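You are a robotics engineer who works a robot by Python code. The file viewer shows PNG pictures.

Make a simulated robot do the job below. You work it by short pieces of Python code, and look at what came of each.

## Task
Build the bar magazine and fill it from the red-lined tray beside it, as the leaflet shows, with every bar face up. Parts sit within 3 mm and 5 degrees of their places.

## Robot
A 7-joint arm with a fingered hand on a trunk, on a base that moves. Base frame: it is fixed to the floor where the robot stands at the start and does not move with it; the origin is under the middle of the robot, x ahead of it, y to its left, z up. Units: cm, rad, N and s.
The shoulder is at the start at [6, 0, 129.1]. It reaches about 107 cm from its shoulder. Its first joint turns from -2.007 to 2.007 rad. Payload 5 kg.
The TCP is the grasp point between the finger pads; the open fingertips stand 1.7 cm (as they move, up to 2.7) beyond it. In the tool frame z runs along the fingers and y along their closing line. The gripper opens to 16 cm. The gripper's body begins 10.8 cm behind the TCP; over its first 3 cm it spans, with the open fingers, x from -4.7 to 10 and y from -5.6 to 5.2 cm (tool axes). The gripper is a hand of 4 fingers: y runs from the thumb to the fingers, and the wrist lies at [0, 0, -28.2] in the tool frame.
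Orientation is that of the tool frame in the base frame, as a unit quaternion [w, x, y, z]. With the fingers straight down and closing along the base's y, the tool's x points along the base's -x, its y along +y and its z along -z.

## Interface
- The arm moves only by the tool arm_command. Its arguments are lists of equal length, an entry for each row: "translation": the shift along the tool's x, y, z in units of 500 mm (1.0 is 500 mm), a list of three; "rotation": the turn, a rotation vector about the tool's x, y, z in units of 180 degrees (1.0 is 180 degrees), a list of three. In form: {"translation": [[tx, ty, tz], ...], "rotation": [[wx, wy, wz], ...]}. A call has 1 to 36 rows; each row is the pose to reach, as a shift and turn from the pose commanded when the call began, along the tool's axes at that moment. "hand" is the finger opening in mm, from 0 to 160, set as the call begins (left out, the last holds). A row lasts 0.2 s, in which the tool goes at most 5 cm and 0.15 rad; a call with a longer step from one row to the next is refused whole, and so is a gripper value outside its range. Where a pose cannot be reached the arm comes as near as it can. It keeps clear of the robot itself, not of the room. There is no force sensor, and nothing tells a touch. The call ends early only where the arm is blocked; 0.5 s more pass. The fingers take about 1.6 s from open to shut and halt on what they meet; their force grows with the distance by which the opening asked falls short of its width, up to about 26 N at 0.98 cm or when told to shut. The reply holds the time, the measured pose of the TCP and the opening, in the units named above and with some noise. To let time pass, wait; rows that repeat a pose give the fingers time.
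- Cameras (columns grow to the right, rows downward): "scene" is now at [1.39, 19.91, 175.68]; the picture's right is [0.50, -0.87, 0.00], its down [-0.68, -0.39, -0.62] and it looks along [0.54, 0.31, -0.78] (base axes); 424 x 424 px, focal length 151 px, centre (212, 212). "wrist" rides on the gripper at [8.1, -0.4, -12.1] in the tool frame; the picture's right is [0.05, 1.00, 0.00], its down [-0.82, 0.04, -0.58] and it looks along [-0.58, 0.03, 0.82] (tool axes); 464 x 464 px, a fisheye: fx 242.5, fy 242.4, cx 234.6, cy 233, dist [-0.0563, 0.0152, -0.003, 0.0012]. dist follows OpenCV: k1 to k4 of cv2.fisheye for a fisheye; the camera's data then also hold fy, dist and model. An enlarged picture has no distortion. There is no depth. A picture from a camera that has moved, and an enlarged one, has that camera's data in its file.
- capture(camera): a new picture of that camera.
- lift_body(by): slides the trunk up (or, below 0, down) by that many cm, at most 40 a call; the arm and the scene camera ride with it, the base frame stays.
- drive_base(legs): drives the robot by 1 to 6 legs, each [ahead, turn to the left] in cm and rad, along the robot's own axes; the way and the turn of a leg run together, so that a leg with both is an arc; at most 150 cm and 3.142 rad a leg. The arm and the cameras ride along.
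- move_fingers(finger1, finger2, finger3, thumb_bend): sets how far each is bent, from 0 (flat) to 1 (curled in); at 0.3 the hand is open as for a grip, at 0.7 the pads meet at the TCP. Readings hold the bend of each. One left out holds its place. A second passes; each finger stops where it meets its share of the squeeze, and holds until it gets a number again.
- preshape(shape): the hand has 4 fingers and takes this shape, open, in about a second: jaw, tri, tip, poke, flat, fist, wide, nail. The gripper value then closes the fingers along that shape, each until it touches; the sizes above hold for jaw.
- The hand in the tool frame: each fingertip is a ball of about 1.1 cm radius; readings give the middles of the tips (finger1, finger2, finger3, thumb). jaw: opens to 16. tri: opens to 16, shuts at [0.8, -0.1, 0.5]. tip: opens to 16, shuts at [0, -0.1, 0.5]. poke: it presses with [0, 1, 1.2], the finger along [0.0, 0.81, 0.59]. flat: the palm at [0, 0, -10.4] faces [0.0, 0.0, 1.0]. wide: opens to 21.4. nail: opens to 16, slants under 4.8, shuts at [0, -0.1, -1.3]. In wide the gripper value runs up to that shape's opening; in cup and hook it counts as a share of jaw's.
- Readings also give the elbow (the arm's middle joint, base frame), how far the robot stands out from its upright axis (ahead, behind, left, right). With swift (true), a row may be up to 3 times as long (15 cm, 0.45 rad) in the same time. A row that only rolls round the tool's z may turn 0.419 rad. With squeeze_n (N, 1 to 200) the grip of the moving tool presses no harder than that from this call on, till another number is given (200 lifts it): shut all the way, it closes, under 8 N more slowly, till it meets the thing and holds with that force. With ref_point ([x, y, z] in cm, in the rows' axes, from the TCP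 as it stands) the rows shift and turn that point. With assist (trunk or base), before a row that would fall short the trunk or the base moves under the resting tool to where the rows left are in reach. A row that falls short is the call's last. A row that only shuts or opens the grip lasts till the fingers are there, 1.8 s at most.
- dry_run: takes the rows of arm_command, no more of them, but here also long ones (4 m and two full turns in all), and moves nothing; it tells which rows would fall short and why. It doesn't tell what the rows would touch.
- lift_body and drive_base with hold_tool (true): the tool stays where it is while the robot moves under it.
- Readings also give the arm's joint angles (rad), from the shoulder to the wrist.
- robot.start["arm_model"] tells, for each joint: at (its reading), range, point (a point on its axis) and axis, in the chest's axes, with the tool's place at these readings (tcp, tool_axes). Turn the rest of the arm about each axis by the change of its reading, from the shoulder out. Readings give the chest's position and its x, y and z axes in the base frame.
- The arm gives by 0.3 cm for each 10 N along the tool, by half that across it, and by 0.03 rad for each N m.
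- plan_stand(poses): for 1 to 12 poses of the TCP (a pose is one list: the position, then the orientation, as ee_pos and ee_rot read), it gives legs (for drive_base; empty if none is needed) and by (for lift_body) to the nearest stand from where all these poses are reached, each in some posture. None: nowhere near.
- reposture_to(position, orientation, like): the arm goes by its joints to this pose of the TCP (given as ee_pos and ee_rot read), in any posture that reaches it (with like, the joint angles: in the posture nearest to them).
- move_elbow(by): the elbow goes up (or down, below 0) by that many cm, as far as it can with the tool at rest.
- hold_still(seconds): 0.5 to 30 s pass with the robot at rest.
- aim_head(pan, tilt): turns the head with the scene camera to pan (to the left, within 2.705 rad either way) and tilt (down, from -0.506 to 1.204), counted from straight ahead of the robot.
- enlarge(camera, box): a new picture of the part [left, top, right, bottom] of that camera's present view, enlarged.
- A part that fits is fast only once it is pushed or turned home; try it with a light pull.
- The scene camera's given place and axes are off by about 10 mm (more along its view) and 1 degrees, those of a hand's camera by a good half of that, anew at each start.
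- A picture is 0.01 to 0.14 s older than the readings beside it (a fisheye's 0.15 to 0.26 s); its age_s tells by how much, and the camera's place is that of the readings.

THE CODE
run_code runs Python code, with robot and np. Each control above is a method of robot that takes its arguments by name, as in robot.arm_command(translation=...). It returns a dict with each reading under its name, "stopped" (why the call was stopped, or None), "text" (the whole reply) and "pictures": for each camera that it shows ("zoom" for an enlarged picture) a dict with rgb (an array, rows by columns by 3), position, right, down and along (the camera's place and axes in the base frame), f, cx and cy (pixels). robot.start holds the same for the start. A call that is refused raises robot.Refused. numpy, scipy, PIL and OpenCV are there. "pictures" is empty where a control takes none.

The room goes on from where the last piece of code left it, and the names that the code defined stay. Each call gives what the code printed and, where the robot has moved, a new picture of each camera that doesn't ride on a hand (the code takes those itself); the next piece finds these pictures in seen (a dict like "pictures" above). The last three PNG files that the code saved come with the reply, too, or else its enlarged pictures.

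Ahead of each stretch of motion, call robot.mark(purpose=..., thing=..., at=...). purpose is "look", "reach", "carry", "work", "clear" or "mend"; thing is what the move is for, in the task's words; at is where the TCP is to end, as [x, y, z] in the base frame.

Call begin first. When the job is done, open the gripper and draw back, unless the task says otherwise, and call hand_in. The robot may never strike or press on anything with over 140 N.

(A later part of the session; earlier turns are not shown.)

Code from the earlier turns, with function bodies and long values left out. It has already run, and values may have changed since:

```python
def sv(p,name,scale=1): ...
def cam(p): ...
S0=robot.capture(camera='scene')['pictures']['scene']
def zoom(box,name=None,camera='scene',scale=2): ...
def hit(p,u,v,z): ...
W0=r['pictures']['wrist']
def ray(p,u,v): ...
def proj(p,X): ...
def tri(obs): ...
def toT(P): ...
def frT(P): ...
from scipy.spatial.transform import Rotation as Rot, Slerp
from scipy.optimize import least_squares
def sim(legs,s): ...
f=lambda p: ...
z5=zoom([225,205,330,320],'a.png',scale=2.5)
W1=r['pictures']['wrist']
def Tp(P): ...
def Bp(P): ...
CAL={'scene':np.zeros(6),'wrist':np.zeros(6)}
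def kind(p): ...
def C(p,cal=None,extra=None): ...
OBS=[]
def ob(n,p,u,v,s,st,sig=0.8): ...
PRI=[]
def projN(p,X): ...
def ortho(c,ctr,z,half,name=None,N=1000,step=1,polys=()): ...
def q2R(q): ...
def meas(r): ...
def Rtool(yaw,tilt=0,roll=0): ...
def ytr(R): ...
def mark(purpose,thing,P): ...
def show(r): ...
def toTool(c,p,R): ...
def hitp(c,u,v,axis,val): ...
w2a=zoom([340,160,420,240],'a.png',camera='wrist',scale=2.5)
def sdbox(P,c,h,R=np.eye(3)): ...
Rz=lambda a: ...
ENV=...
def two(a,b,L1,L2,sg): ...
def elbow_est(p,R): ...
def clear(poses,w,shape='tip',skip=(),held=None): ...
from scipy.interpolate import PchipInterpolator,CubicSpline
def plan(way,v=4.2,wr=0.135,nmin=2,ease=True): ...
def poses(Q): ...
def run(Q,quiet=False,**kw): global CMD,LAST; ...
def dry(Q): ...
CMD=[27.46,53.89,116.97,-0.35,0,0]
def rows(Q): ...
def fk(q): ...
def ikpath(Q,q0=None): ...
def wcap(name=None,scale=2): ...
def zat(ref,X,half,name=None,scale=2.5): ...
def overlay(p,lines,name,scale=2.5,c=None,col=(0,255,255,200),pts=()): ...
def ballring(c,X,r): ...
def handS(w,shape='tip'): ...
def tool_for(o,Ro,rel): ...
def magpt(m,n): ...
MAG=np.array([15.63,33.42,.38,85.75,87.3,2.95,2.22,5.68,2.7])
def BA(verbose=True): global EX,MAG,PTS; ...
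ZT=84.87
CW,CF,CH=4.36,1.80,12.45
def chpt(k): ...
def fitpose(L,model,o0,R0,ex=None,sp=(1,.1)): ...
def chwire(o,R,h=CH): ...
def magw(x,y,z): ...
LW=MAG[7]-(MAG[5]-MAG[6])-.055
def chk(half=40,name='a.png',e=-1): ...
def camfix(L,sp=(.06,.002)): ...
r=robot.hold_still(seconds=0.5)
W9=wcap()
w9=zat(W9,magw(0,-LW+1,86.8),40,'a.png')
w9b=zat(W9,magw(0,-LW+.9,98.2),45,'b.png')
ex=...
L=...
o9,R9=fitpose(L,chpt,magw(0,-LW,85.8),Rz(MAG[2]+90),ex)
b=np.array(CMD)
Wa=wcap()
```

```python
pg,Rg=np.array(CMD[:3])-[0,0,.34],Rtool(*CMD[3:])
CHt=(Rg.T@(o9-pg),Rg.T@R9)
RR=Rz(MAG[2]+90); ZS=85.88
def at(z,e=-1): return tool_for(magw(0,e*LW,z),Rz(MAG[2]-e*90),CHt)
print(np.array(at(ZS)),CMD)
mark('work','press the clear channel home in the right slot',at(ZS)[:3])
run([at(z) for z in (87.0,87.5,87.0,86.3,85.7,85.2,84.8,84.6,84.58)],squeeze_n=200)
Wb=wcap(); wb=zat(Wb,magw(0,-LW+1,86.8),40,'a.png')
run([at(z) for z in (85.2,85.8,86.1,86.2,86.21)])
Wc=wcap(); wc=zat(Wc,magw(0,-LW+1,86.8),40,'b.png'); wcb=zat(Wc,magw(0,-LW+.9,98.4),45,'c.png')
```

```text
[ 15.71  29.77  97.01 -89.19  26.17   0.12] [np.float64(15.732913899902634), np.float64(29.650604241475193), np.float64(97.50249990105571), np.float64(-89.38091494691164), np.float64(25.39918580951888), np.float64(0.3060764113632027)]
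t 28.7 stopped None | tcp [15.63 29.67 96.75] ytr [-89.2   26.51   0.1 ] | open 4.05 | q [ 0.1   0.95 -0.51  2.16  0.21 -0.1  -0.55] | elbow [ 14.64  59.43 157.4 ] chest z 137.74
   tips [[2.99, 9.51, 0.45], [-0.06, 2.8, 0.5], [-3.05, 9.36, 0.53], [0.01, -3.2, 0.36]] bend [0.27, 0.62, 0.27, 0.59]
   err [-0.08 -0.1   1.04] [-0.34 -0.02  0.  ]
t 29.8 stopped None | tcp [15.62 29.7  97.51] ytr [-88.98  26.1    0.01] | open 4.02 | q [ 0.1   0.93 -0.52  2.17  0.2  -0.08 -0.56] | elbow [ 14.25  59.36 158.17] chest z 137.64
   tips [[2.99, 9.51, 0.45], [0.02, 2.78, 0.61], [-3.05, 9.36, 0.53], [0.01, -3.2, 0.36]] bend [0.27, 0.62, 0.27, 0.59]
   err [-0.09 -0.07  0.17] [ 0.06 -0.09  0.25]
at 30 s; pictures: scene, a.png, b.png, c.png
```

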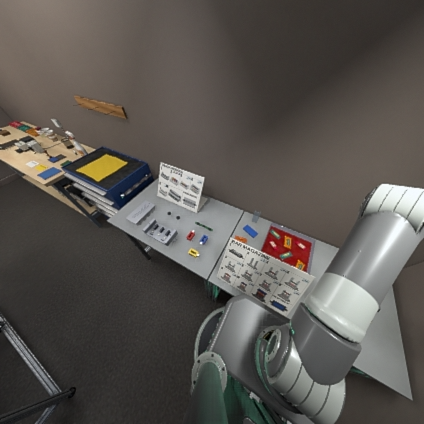

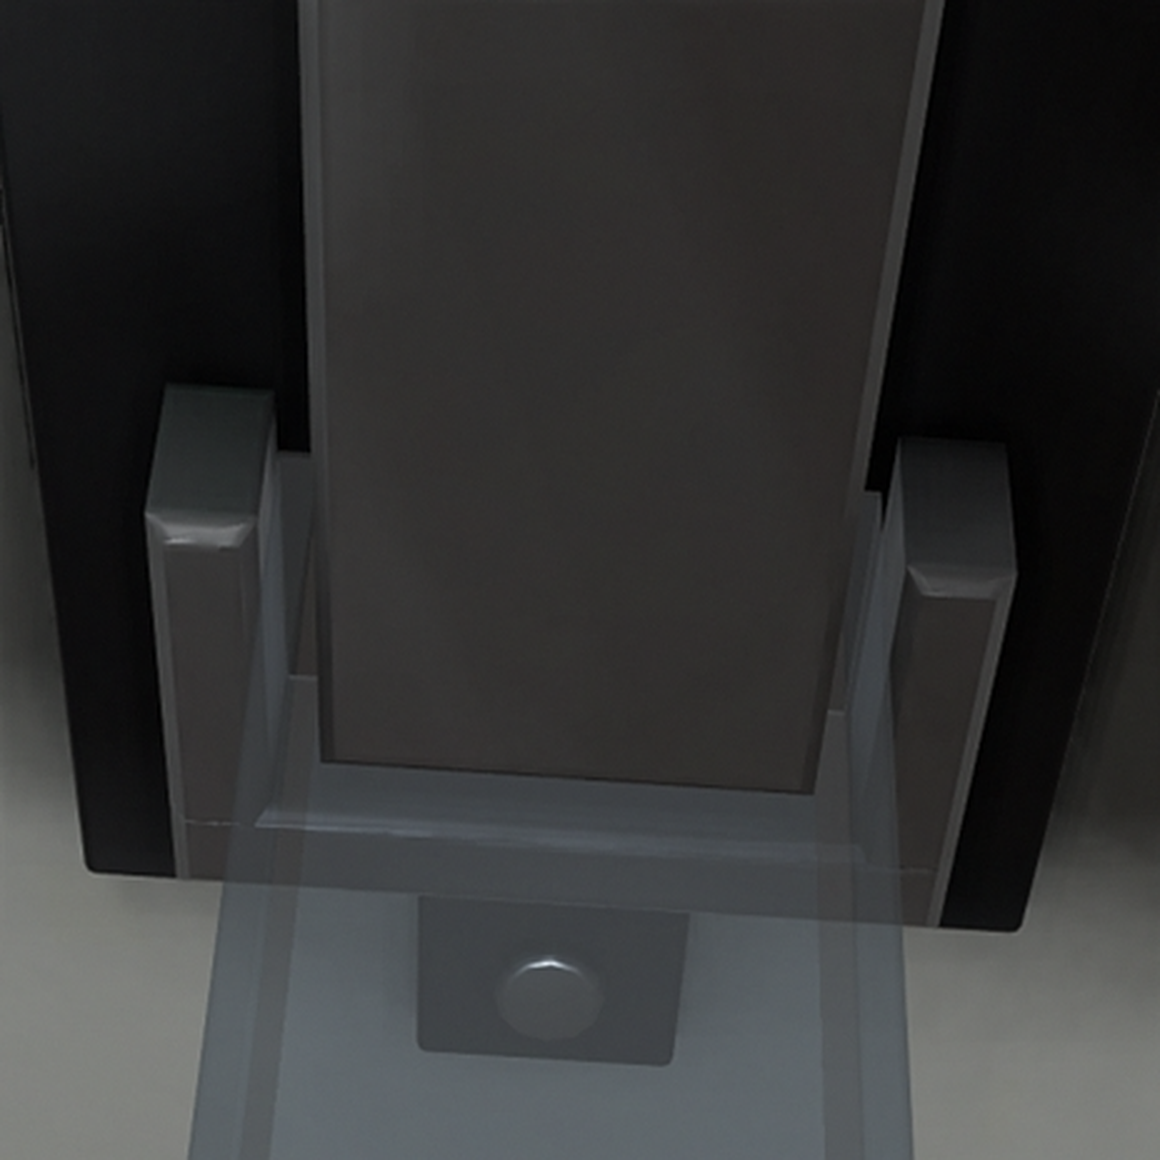

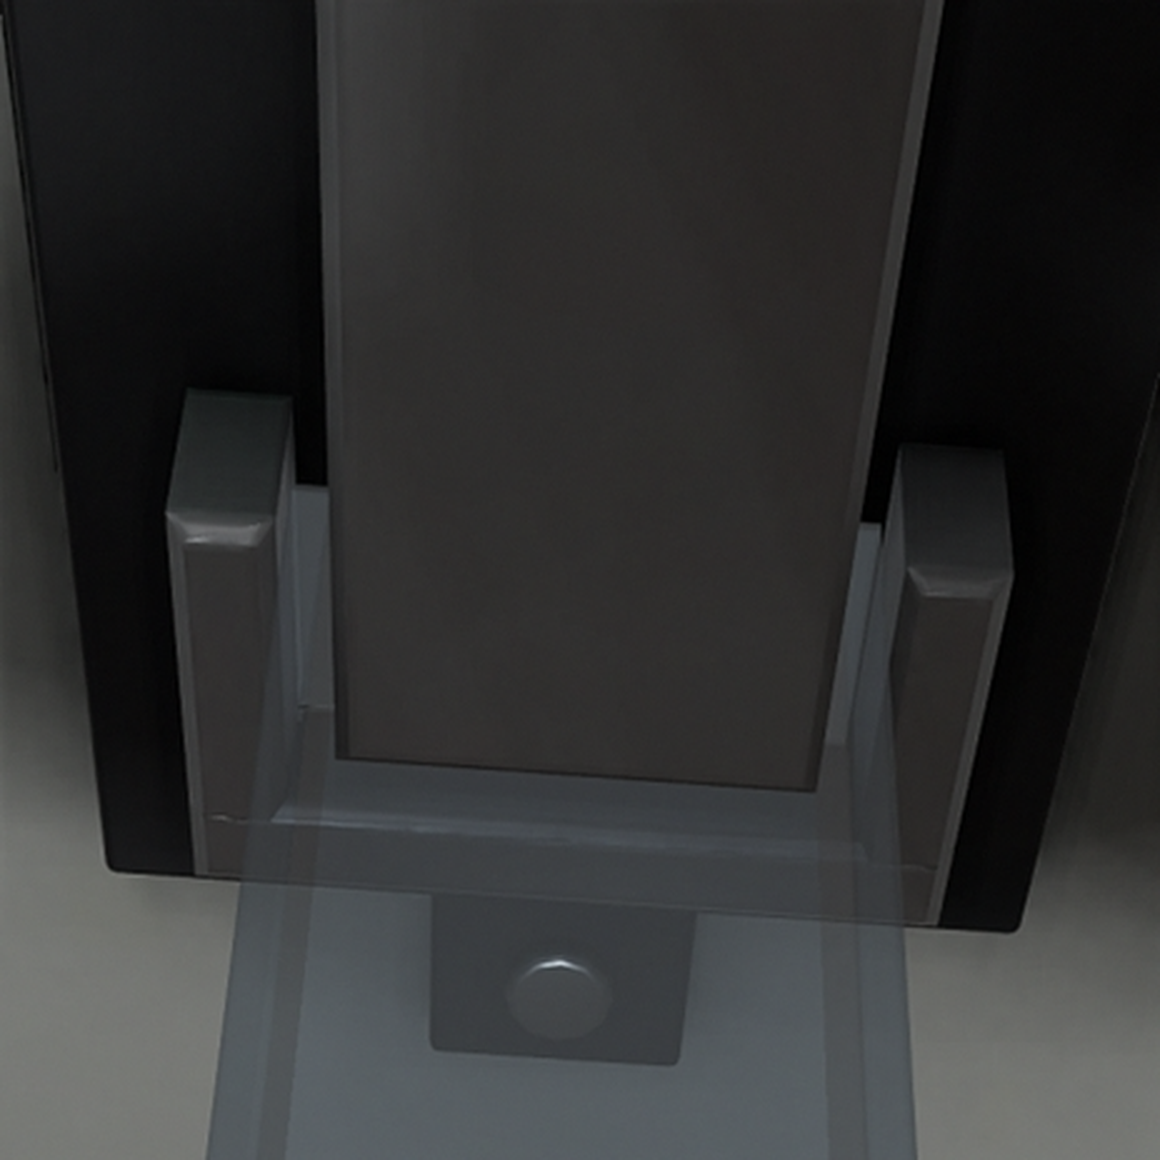

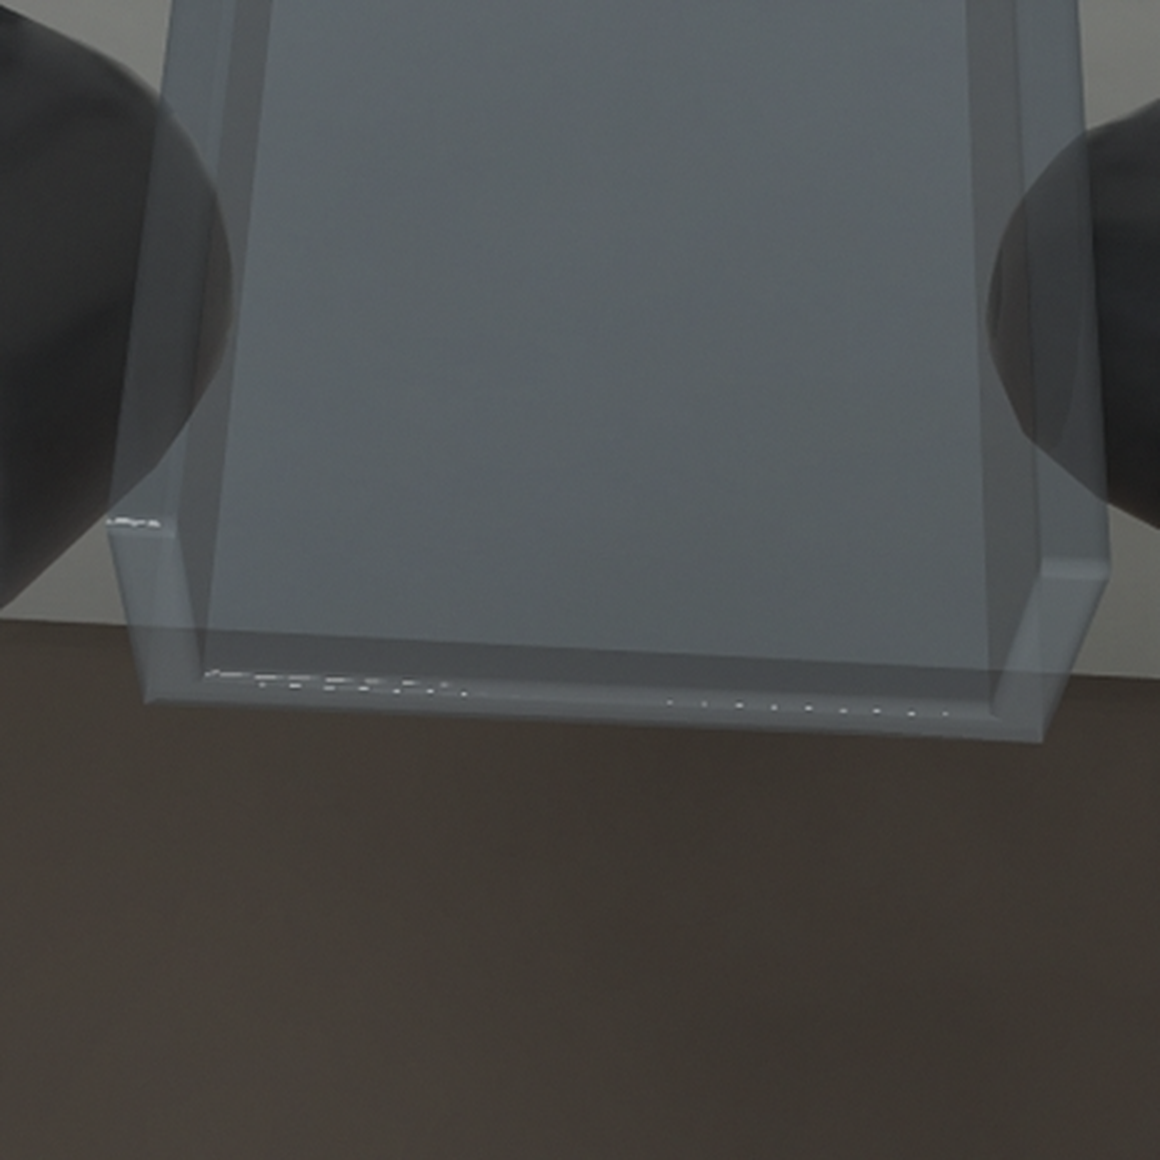

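```python
mark('carry','seat the clear channel in the right slot',at(ZS)[:3])
run([at(z) for z in (85.9,85.7,85.69)])
mark('clear','clear channel in the right slot',np.array(CMD[:3])+[0,1,5])
run([CMD],hand=66)
Wd=wcap(); wd=zat(Wd,magw(0,-LW+1,86.8),40,'a.png'); wdb=zat(Wd,magw(0,-LW+.9,98.3),45,'b.png')
ENV['ch1']=(magw(0,-LW+.9,92.1),[2.18,.9,6.25],Rz(MAG[2]))
# back wall from the room's corner line
def az(c,u,v):
    o,d=ray(c,u,v); return o[:2],d[:2]/np.linalg.norm(d[:2])
A=np.zeros((2,2));b=np.zeros(2)
for c,u,v in [(C(S0),900/2.5,235/2.5),(C(W0),497/2,740/2),(C(W1),50/2,585/2)]:
    o,d=az(c,u,v); M=np.eye(2)-np.outer(d,d); A+=M;b+=M@o
print('corner',np.linalg.solve(A,b)); print(PTS['c2bWL'],PTS['c2bWR'],PTS['c2tWL'],PTS['c2tWR'])
def plan(way,v=4.2,wr=0.135,nmin=2,e0=(.35,.75),e1=(.7,.3,.02)):
    Wy=np.array([CMD]+[list(w)+[0]*(6-len(w)) for w in way],float)
    seg=np.maximum(np.linalg.norm(np.diff(Wy[:,:3],axis=0),axis=1)/v,np.radians(np.linalg.norm(np.diff(Wy[:,3:],axis=0),axis=1))/wr)+1e-6
    s=np.r_[0,np.cumsum(seg)]; f=PchipInterpolator(s,Wy)
    ss=np.linspace(0,s[-1],600); Q=f(ss)
    c=np.r_[0,np.cumsum(np.maximum(np.linalg.norm(np.diff(Q[:,:3],axis=0),axis=1)/v,np.radians(np.linalg.norm(np.diff(Q[:,3:],axis=0),axis=1))/wr)+1e-9)]
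    n=max(0,int(np.ceil(c[-1]-sum(e0)-sum(e1)))); wts=np.r_[e0,np.ones(n),e1]
    u=np.cumsum(wts)/wts.sum()*c[-1]
    out=f(np.interp(u,c,ss)); out[-1]=Wy[-1]; return out
Y2=4.3; T2=12; G2=np.array([54.3,88.45,96.0]); R2=Rtool(Y2,T2); pre=G2-6.5*R2[:,2]
c0=np.array(CMD)
Q=plan([c0+[0,1.2,4.5,0,0,0],[26,37,106,-72,21],[43,62,107,-30,15],[50.5,83,105.5,-1,T2],list(pre)+[Y2,T2]])
print(len(Q),clear(poses(Q),6.4)); dry(Q)
```

```text
t 30.6 stopped None | tcp [15.73 29.72 96.94] ytr [-89.14  26.02   0.05] | open 4.02 | q [ 0.1   0.94 -0.51  2.16  0.2  -0.09 -0.56] | elbow [ 14.16  58.8  157.94] chest z 137.65
   tips [[2.99, 9.51, 0.45], [0.02, 2.78, 0.61], [-3.05, 9.36, 0.53], [0.01, -3.2, 0.36]] bend [0.27, 0.62, 0.27, 0.59]
   err [ 0.02 -0.05  0.12] [ 0.15 -0.06  0.08]
t 32.1 stopped None | tcp [15.86 29.69 96.79] ytr [-88.98  26.1    0.01] | open 6.53 | q [ 0.1   0.94 -0.51  2.16  0.2  -0.09 -0.56] | elbow [ 14.22  59.42 157.68] chest z 137.65
   tips [[2.96, 12.41, -1.4], [0.01, 4.24, 0.63], [-2.99, 12.0, -1.07], [0.0, -4.57, 0.42]] bend [0.02, 0.54, 0.04, 0.53]
   err [ 0.15 -0.08 -0.03] [ 0.06 -0.09  0.25]
corner [62.74 -4.53]
[53.38 90.61 84.84] [53.71 86.27 84.84] [53.4  90.6  97.34] [53.72 86.29 97.34]
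22 {'leaflet': (4.1, 3, 78), 'ch1': (0.9, 0, 59), 'ch2': (3.8, 21, 29)}
every row is in reach
fingertips at the last pose, as now bent (base frame): [[92.5, 96.2, 103.1], [98.4, 89.8, 101.8], [98.2, 97.9, 104.1], [101.3, 81.5, 102.0]]
at 32 s; pictures: scene, a.png, b.png
```

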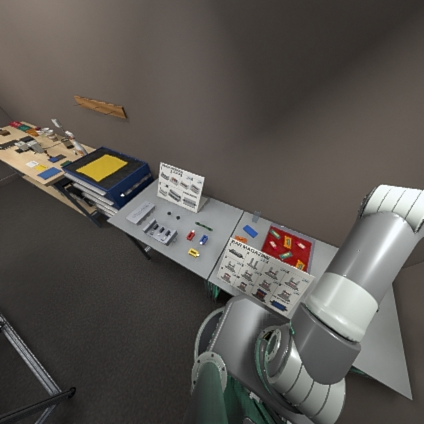

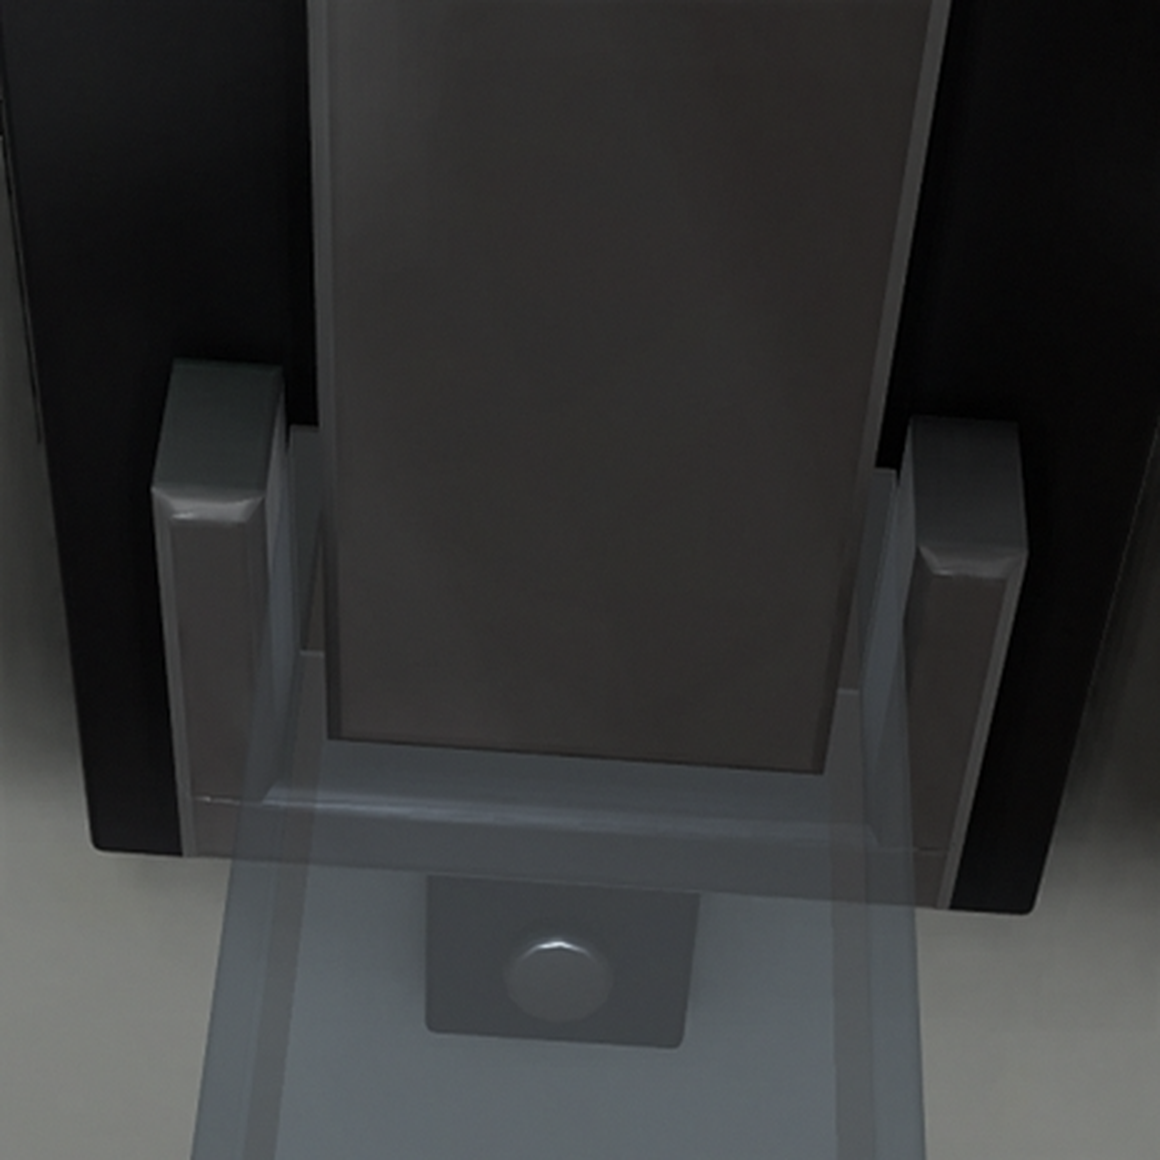

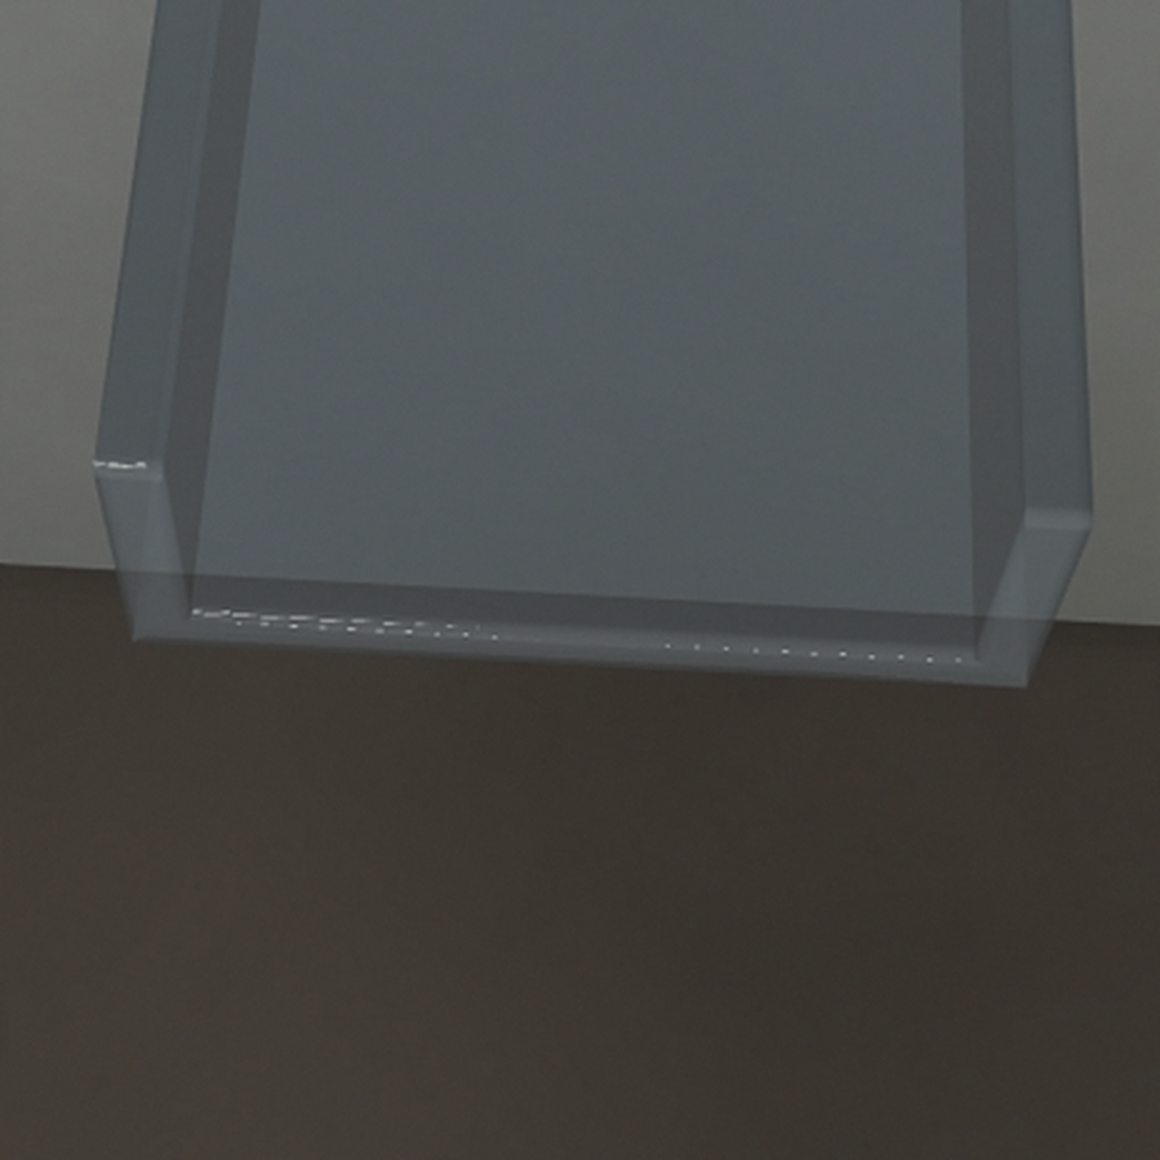

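```python
for k,(u,v) in dict(bo_F_R=(173,360),bi_F_R=(280,366),co_F_R=(151,487),ci_F_R=(264,494),bi_B_R=(911,416),bo_B_R=(1016,423),ci_B_R=(918,544),co_B_R=(1028,551),oc_F_R=(183,857),oc_B_R=(949,909)).items(): ob('m_'+k,wd,u,v,2.5,'Wd')
ENV['backwall']=([72.3,50,120],[10,200,120],np.eye(3))
mark('reach','far clear channel',G2)
run(Q,hand=64)
We=wcap('a.png'); wea=zat(We,[54.3,88.45,92],65,'b.png'); web=zat(We,[42.5,88,86.5],80,'c.png')
```

```text
t 36.9 stopped None | tcp [ 52.83  88.41 102.26] ytr [ 4.12 12.06  0.35] | open 6.42 | q [-0.33  1.11  0.03  1.14 -0.34  0.81 -1.43] | elbow [ 15.99  76.78 151.52] chest z 137.6
   tips [[3.03, 12.32, -1.31], [0.03, 4.26, 0.61], [-3.0, 12.49, -1.44], [0.02, -4.37, 0.41]] bend [0.02, 0.54, 0.01, 0.54]
   err [-0.12  0.06 -0.1 ] [-0.34 -0.08 -0.25]
at 37 s; pictures: scene, a.png, b.png, c.png
```

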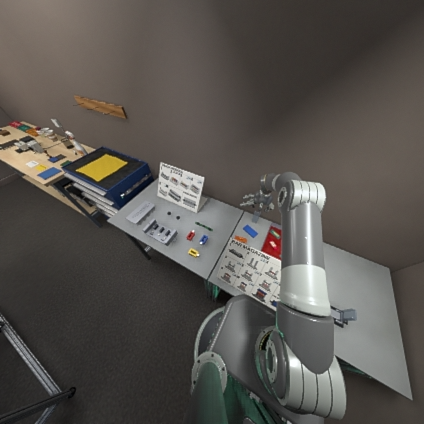

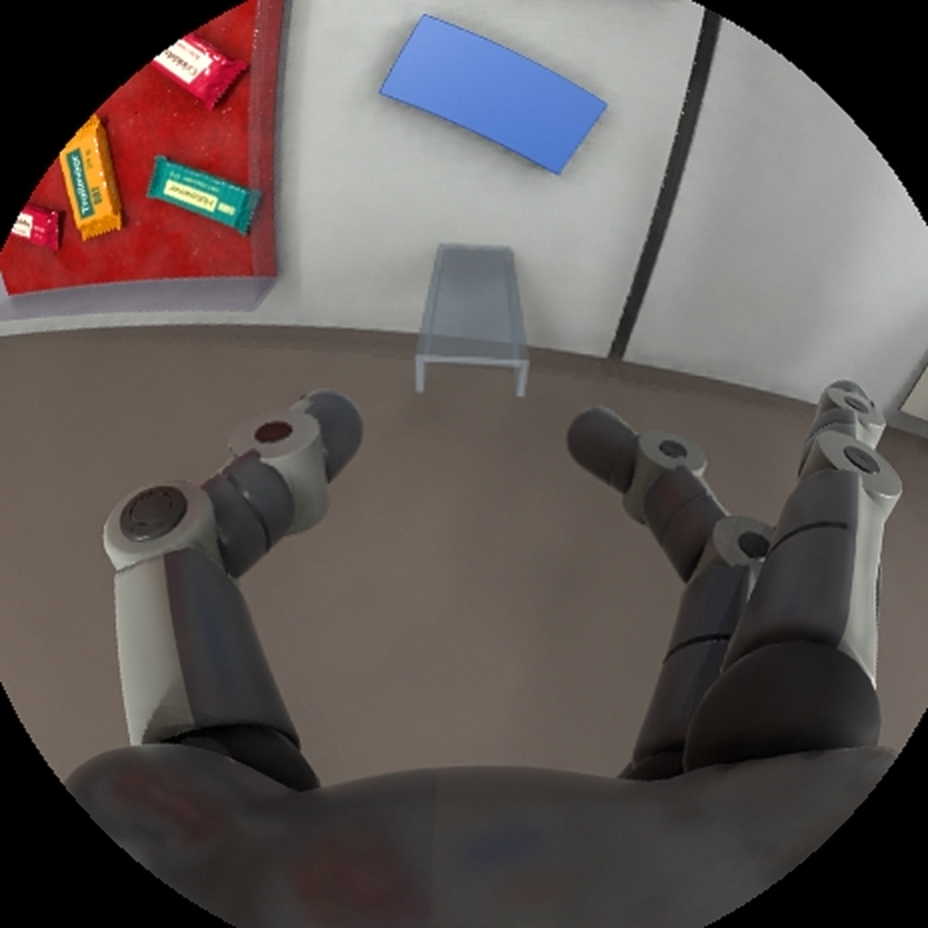

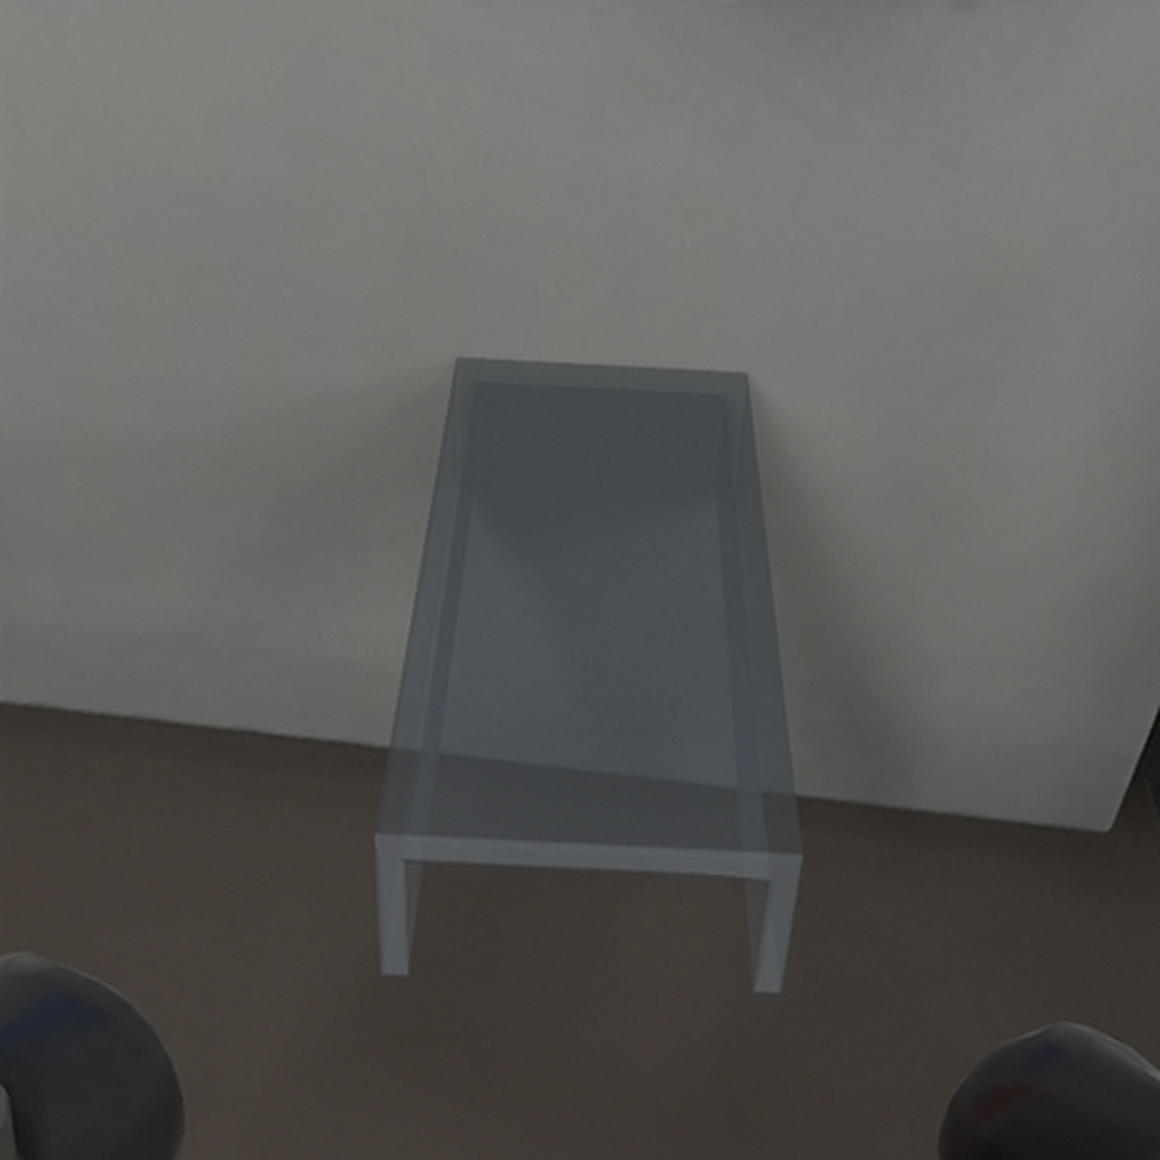

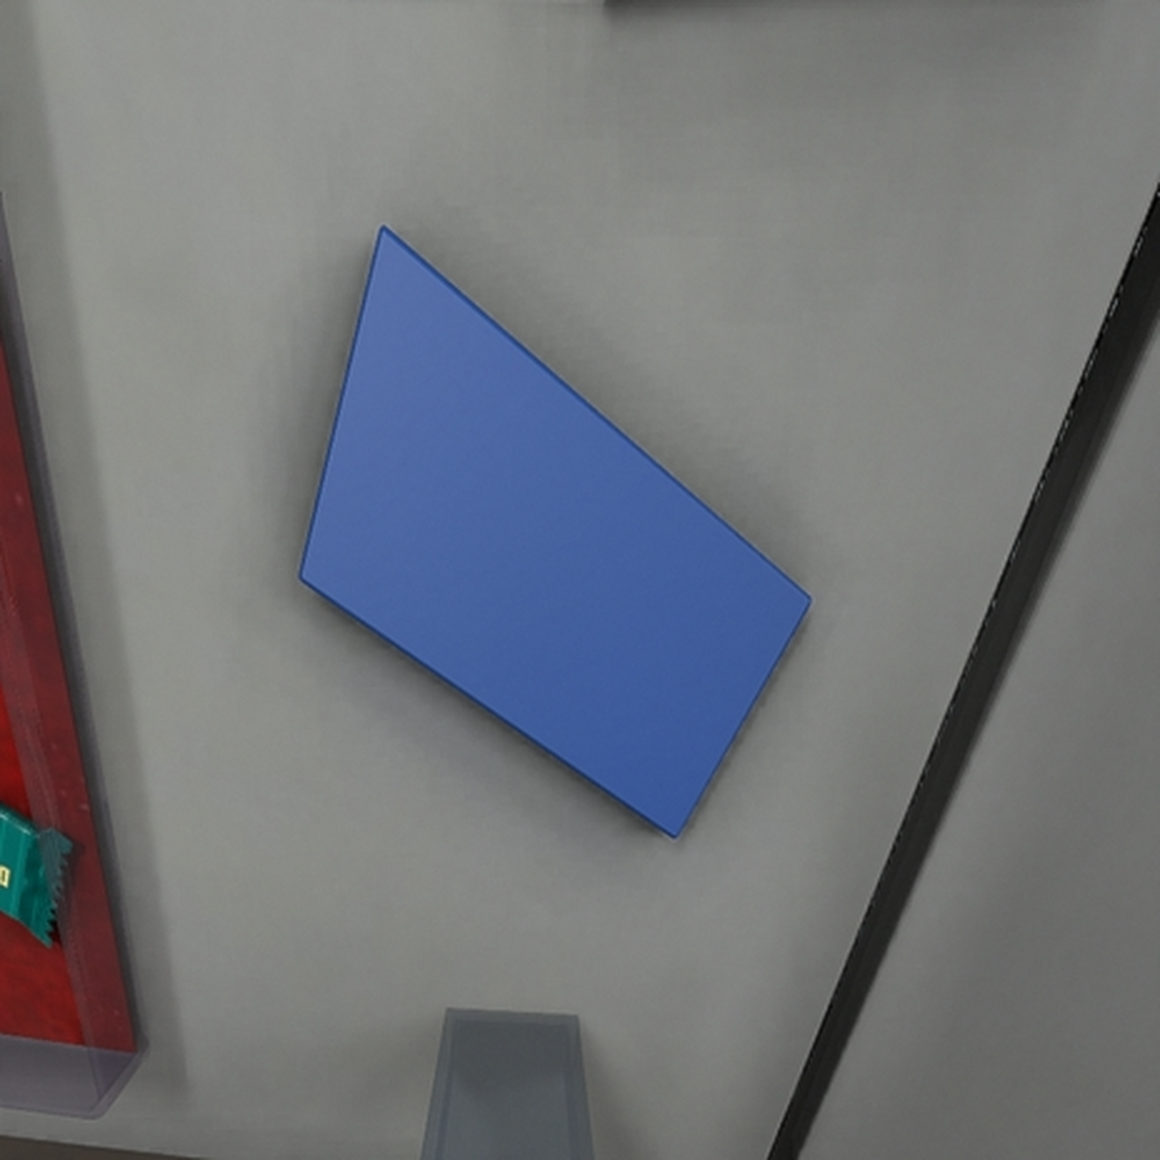

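```python
wec=zat(We,[49.5,71,86.4],45,'a.png'); wed=zat(We,[40,70.5,86.4],40,'b.png')
Se=seen['scene']; zea=zat(Se,magw(0,-2,91),30,'c.png')
for n,u,v in [('c2bWR',457,358),('c2bWL',748,374),('c2tWR',375,834),('c2tWL',802,855)]: ob(n,wea,u,v,2.5,'We')
for n,u,v in [('lidFR',382,225),('lidFL',812,599),('lidBL',677,839),('lidBR',299,578),('trBL',134,1052)]: ob(n,web,u,v,2.5,'We')
for n,u,v in [('lidFR',310,297),('lidFL',209,213),('lidBL',251,180),('lidBR',352,260)]: ob(n,z5,u,v,2.5,'S1',1.2)
ob('lidFR',w2a,312,639,2.5,'W1'); ob('lidFL',w2a,638,791,2.5,'W1')
ob('g3a',We,248,234,2,'We'); ob('g3b',We,261,192,2,'We'); ob('g3c',We,147,196,2,'We'); ob('g3d',We,156,155,2,'We')
ob('o2a',We,123,226,2,'We'); ob('o2b',We,81,238,2,'We'); ob('r2a',We,248,66,2,'We'); ob('r2b',We,213,110,2,'We')
import inspect
SIG={'W3':.12,'W4':.12,'W6':.12}
def BA(verbose=True):
    global PTS,EX,MAG
    names=sorted({o[0] for o in OBS if o[0][:2]!='m_'}); sts=sorted({o[5] for o in OBS})
    X0=[PTS[n] if n in PTS else tri([(C(o[1]),o[2],o[3]) for o in OBS if o[0]==n])[0] for n in names]
    x0=np.concatenate([CAL['scene'],CAL['wrist'],MAG,np.ravel([EX.get(s,np.zeros(6)) for s in sts]),np.ravel(X0)])
    G={}
    for i,o in enumerate(OBS): G.setdefault(id(o[1]),[]).append(i)
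    UV=np.array([[o[2],o[3]] for o in OBS]); SG=np.array([[o[4]] for o in OBS]); mn={o[0] for o in OBS if o[0][:2]=='m_'}
    def unpack(x):
        cal={'scene':x[:6],'wrist':x[6:12]}; ex={s:x[21+6*i:27+6*i] for i,s in enumerate(sts)}
        P={n:x[21+6*len(sts)+3*i:24+6*len(sts)+3*i] for i,n in enumerate(names)}
        for n in mn: P[n]=magpt(x[12:21],n)
        return cal,ex,P
    def res(x):
        cal,ex,P=unpack(x); E=np.zeros((len(OBS),2))
        for I in G.values():
            o=OBS[I[0]]; E[I]=projN(C(o[1],cal,ex[o[5]]),np.array([P[OBS[i][0]] for i in I]))
        R=list(((E-UV)/SG).ravel())
        R+=list(cal['scene']/[.6,.6,1.0,.011,.011,.011])+list(cal['wrist']/[.35,.35,.55,.006,.006,.006])
        for s in sts: R+=list(ex[s]/([SIG.get(s,.07)]*3+[.002]*3 if s[0]=='W' else [.1,.1,.1,.001,.001,.001]))
        for f in PRI: R+=list(f(P))
        return np.array(R)
    s=least_squares(res,x0,loss='soft_l1',f_scale=2,x_scale='jac',max_nfev=7); cal,EX,PTS=unpack(s.x); CAL.update(cal); MAG=s.x[12:21].copy()
    r=res(s.x); sd=np.sqrt(np.diag(np.linalg.pinv(s.jac.T@s.jac)))
    print('rms',np.sqrt(np.mean(r[:2*len(OBS)]**2)))
    for i,k in enumerate(CAL): print(k,CAL[k][:3],np.degrees(CAL[k][3:]),'sd',sd[6*i:6*i+3],np.degrees(sd[6*i+3:6*i+6]))
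    print('MAG',MAG)
    for i,o in enumerate(OBS):
        if np.hypot(*r[2*i:2*i+2])>2.5: print('bad',o[0],o[5],r[2*i:2*i+2])
    for k in EX: print(k,EX[k][:3],np.degrees(EX[k][3:]))
BA()
for n in PTS:
    if n[:2] in('c2','li','g3','r2','tr','g2','o2') or n in('c1bWL','c1tWL'): print(n,PTS[n])
```

```text
rms 0.6578380017600737
scene [0.85 0.89 0.38] [0.15 0.14 0.45] sd [0.23 0.31 0.24] [0.11 0.12 0.11]
wrist [0.12 0.3  0.17] [ 0.12 -0.01 -0.28] sd [0.05 0.2  0.16] [0.09 0.1  0.08]
MAG [15.61 33.43  0.47 85.78 87.24  2.99  2.24  5.72  2.7 ]
bad m_bo_F_R W1 [-0.26 -2.73]
bad c2tWL We [-1.98  3.16]
S0 [-0.05 -0.01 -0.02] [ 0.01  0.02 -0.03]
S1 [0.04 0.   0.  ] [-0.01 -0.02  0.03]
W0 [ 0. -0.  0.] [-0.01 -0.01 -0.01]
W1 [-0.01  0.   -0.02] [0.03 0.03 0.1 ]
W3 [0.02 0.01 0.04] [-0.02  0.02  0.01]
W4 [-0.02 -0.01 -0.  ] [ 0.06 -0.01  0.02]
W6 [ 0.01  0.01 -0.01] [ 0.   -0.03 -0.13]
Wd [-0.02 -0.03 -0.02] [-0.03  0.06 -0.03]
We [ 0.04 -0.05  0.01] [-0.07 -0.06 -0.07]
c1bWL [15.53 50.1  84.86]
c1tWL [15.55 50.09 97.3 ]
c2bWL [53.27 90.66 84.84]
c2bWR [53.6  86.28 84.84]
c2tWL [53.31 90.63 97.36]
c2tWR [53.64 86.26 97.36]
g2a [34.92 64.63 86.09]
g2b [32.71 62.34 86.11]
g2c [40.75 59.11 86.03]
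g2d [38.65 56.82 86.41]
g3a [52.63 74.32 86.32]
g3b [49.93 75.47 86.16]
g3c [49.32 66.9  86.06]
g3d [46.59 68.13 86.22]
lidBL [47.82 92.34 86.  ]
lidBR [44.02 82.32 86.6 ]
lidFL [42.9  94.1  86.09]
lidFR [39.17 84.06 86.25]
o2a [51.23 64.56 86.6 ]
o2b [51.66 60.12 86.4 ]
o2c [43.06 58.98 86.36]
o2d [42.63 63.5  86.48]
r2a [41.76 74.54 86.04]
r2b [44.28 72.38 86.2 ]
r2c [38.59 65.84 86.21]
r2d [36.02 68.04 86.19]
trBL [56.12 75.87 85.51]
trBR [55.48 46.48 85.72]
at 37 s; pictures: a.png, b.png, c.png
```

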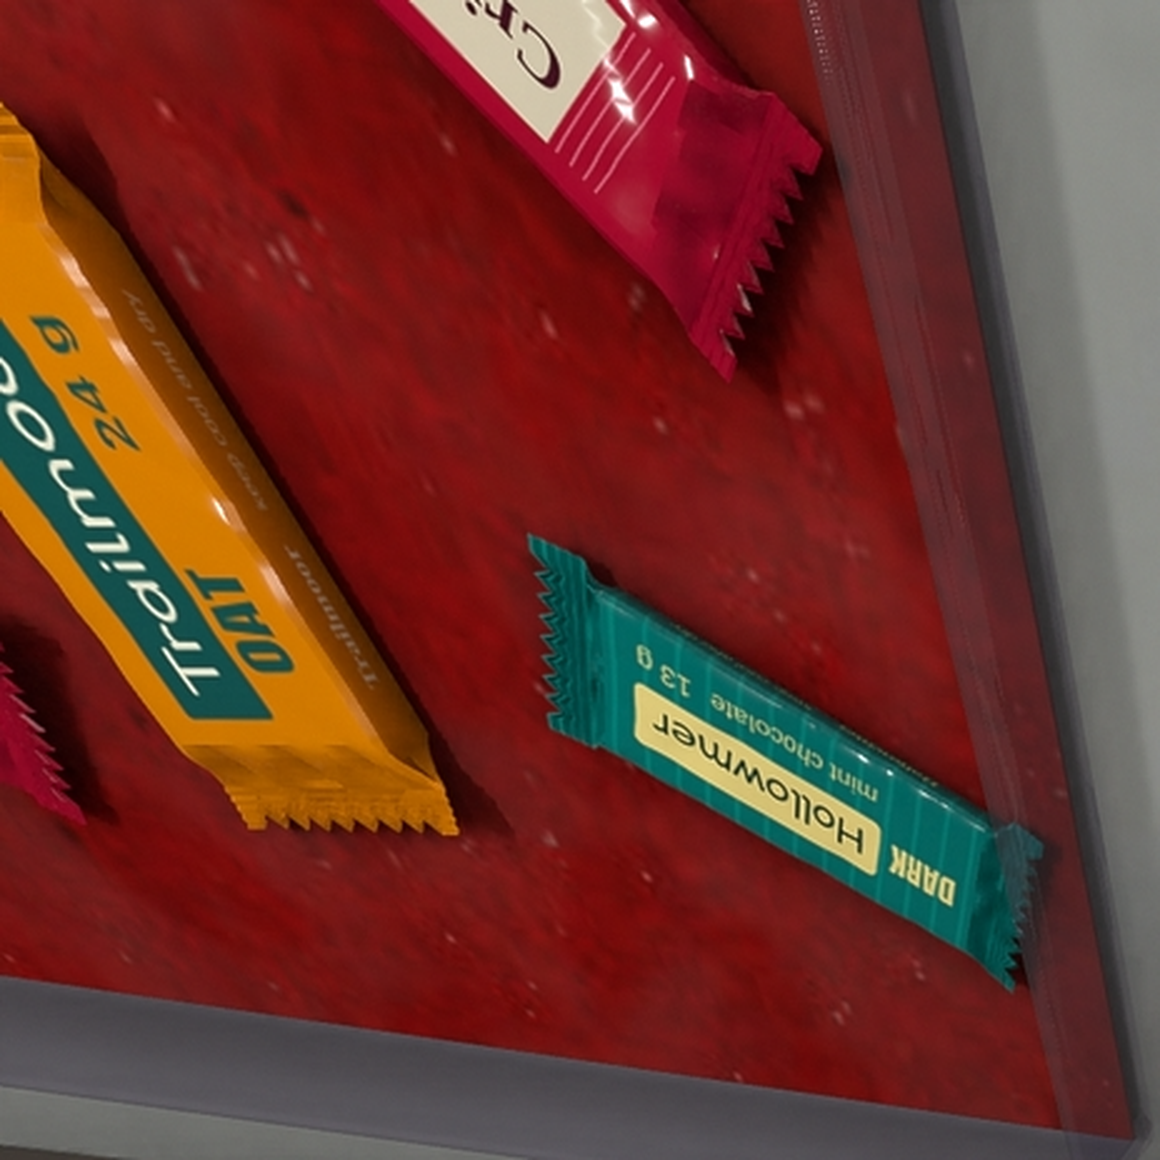

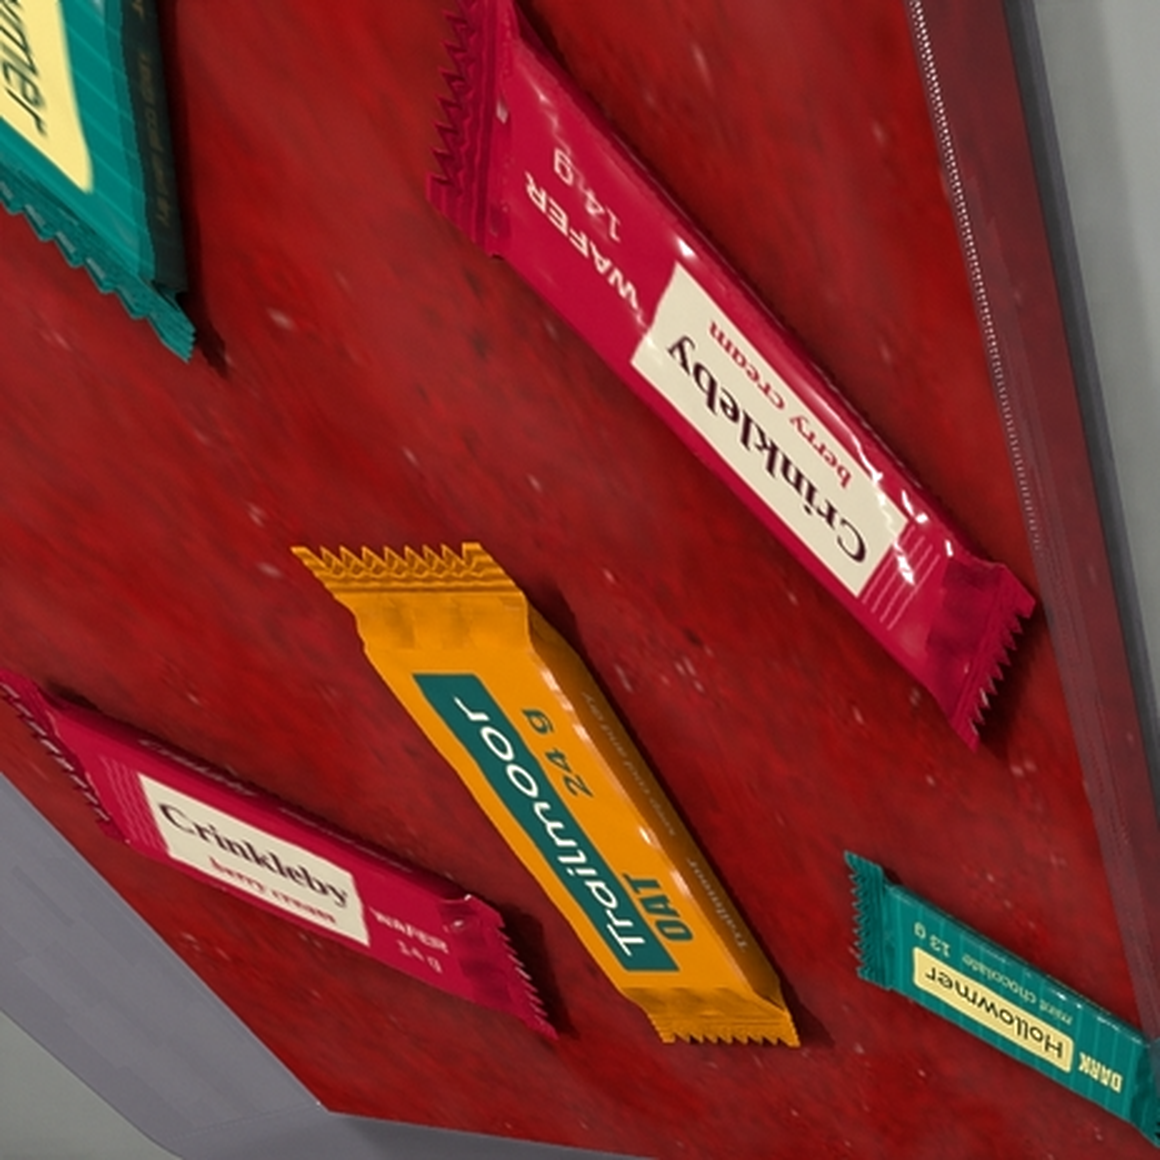

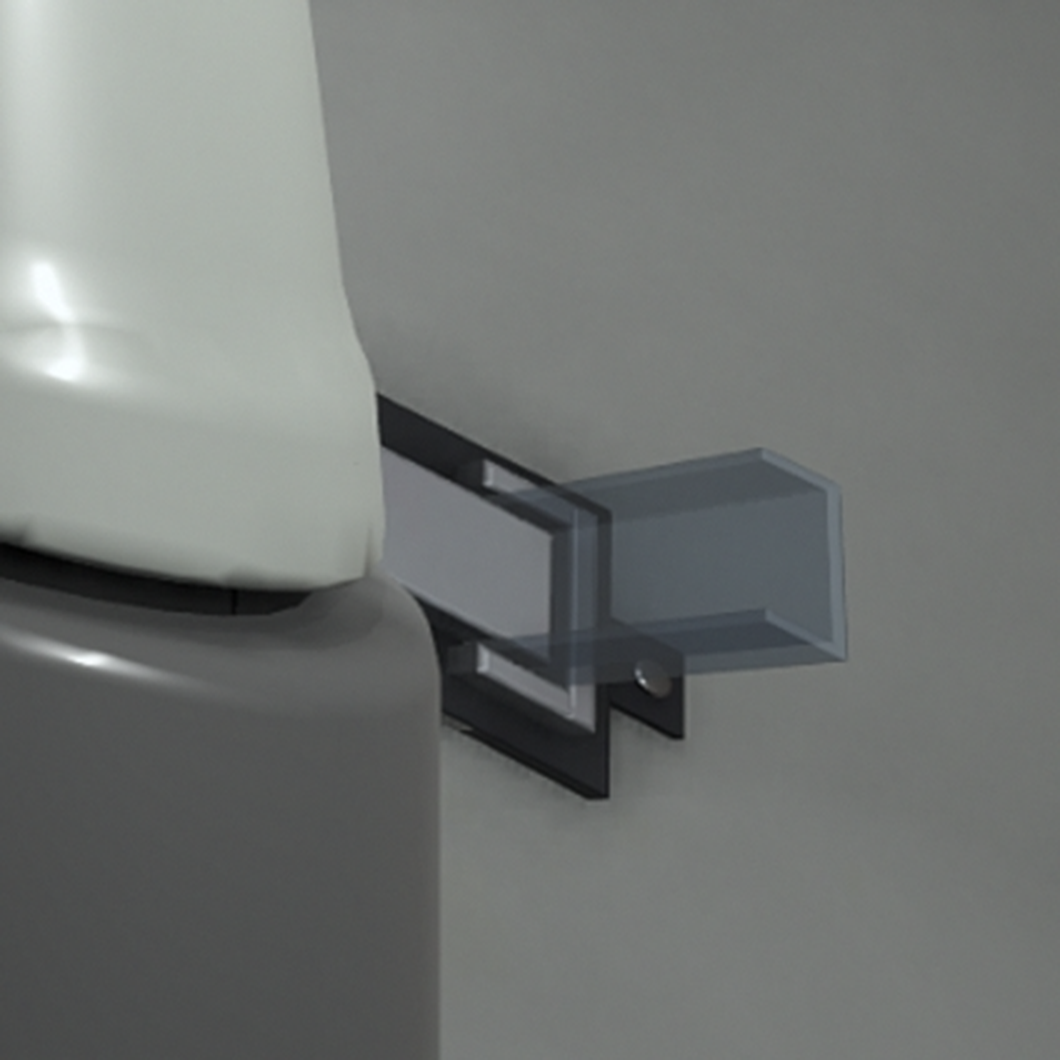

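```python
L=[(wea,2.5,k,u,v) for k,(u,v) in dict(bWR=(457,358),bWL=(748,374),tWR=(375,834),tWL=(802,855),tFR=(381,975),tFL=(781,993)).items()]
o2,Rc2=fitpose(L,chpt,np.array([53.45,88.46,ZT]),Rz(4.3),sp=(1,.003)); e=Rot.from_matrix(Rc2).as_euler('zyx',degrees=True); print(o2,e)
Y2=e[0]; R2=Rtool(Y2,T2); pin=o2+Rc2@[.85,0,CH-1.8]
G2=pin-R2@np.array([0,-0.1,0.5]); print(G2)
Q=plan([list(G2)+[Y2,T2]],v=2.5); run(Q,hand=58)
Wf=wcap(); wfa=zat(Wf,o2+[.9,0,7.5],85); overlay(wfa,chwire(o2,Rc2),'a.png')
```

```text
res px [-0.2 -0.2 -0.3  0.2  0.2 -0.3  0.5  0.3  0.1 -0.4 -0.4  0.5] sd [0.02 0.02 0.05] [0.08 0.1  0.16]
[53.23 88.56 85.06] [4.53 0.   0.13]
[53.97 88.7  96.19]
t 38.4 stopped None | tcp [53.96 88.69 96.17] ytr [ 4.56 12.12  0.06] | open 5.68 | q [-0.33  1.25  0.03  1.03 -0.34  0.77 -1.42] | elbow [ 17.54  76.87 146.24] chest z 137.6
   tips [[2.99, 12.26, -1.26], [0.04, 3.94, 0.75], [-3.0, 12.49, -1.44], [-0.02, -4.13, 0.39]] bend [0.02, 0.56, 0.01, 0.56]
   err [-0.01 -0.01 -0.02] [-0.04 -0.12  0.02]
at 38 s; pictures: scene, a.png
```

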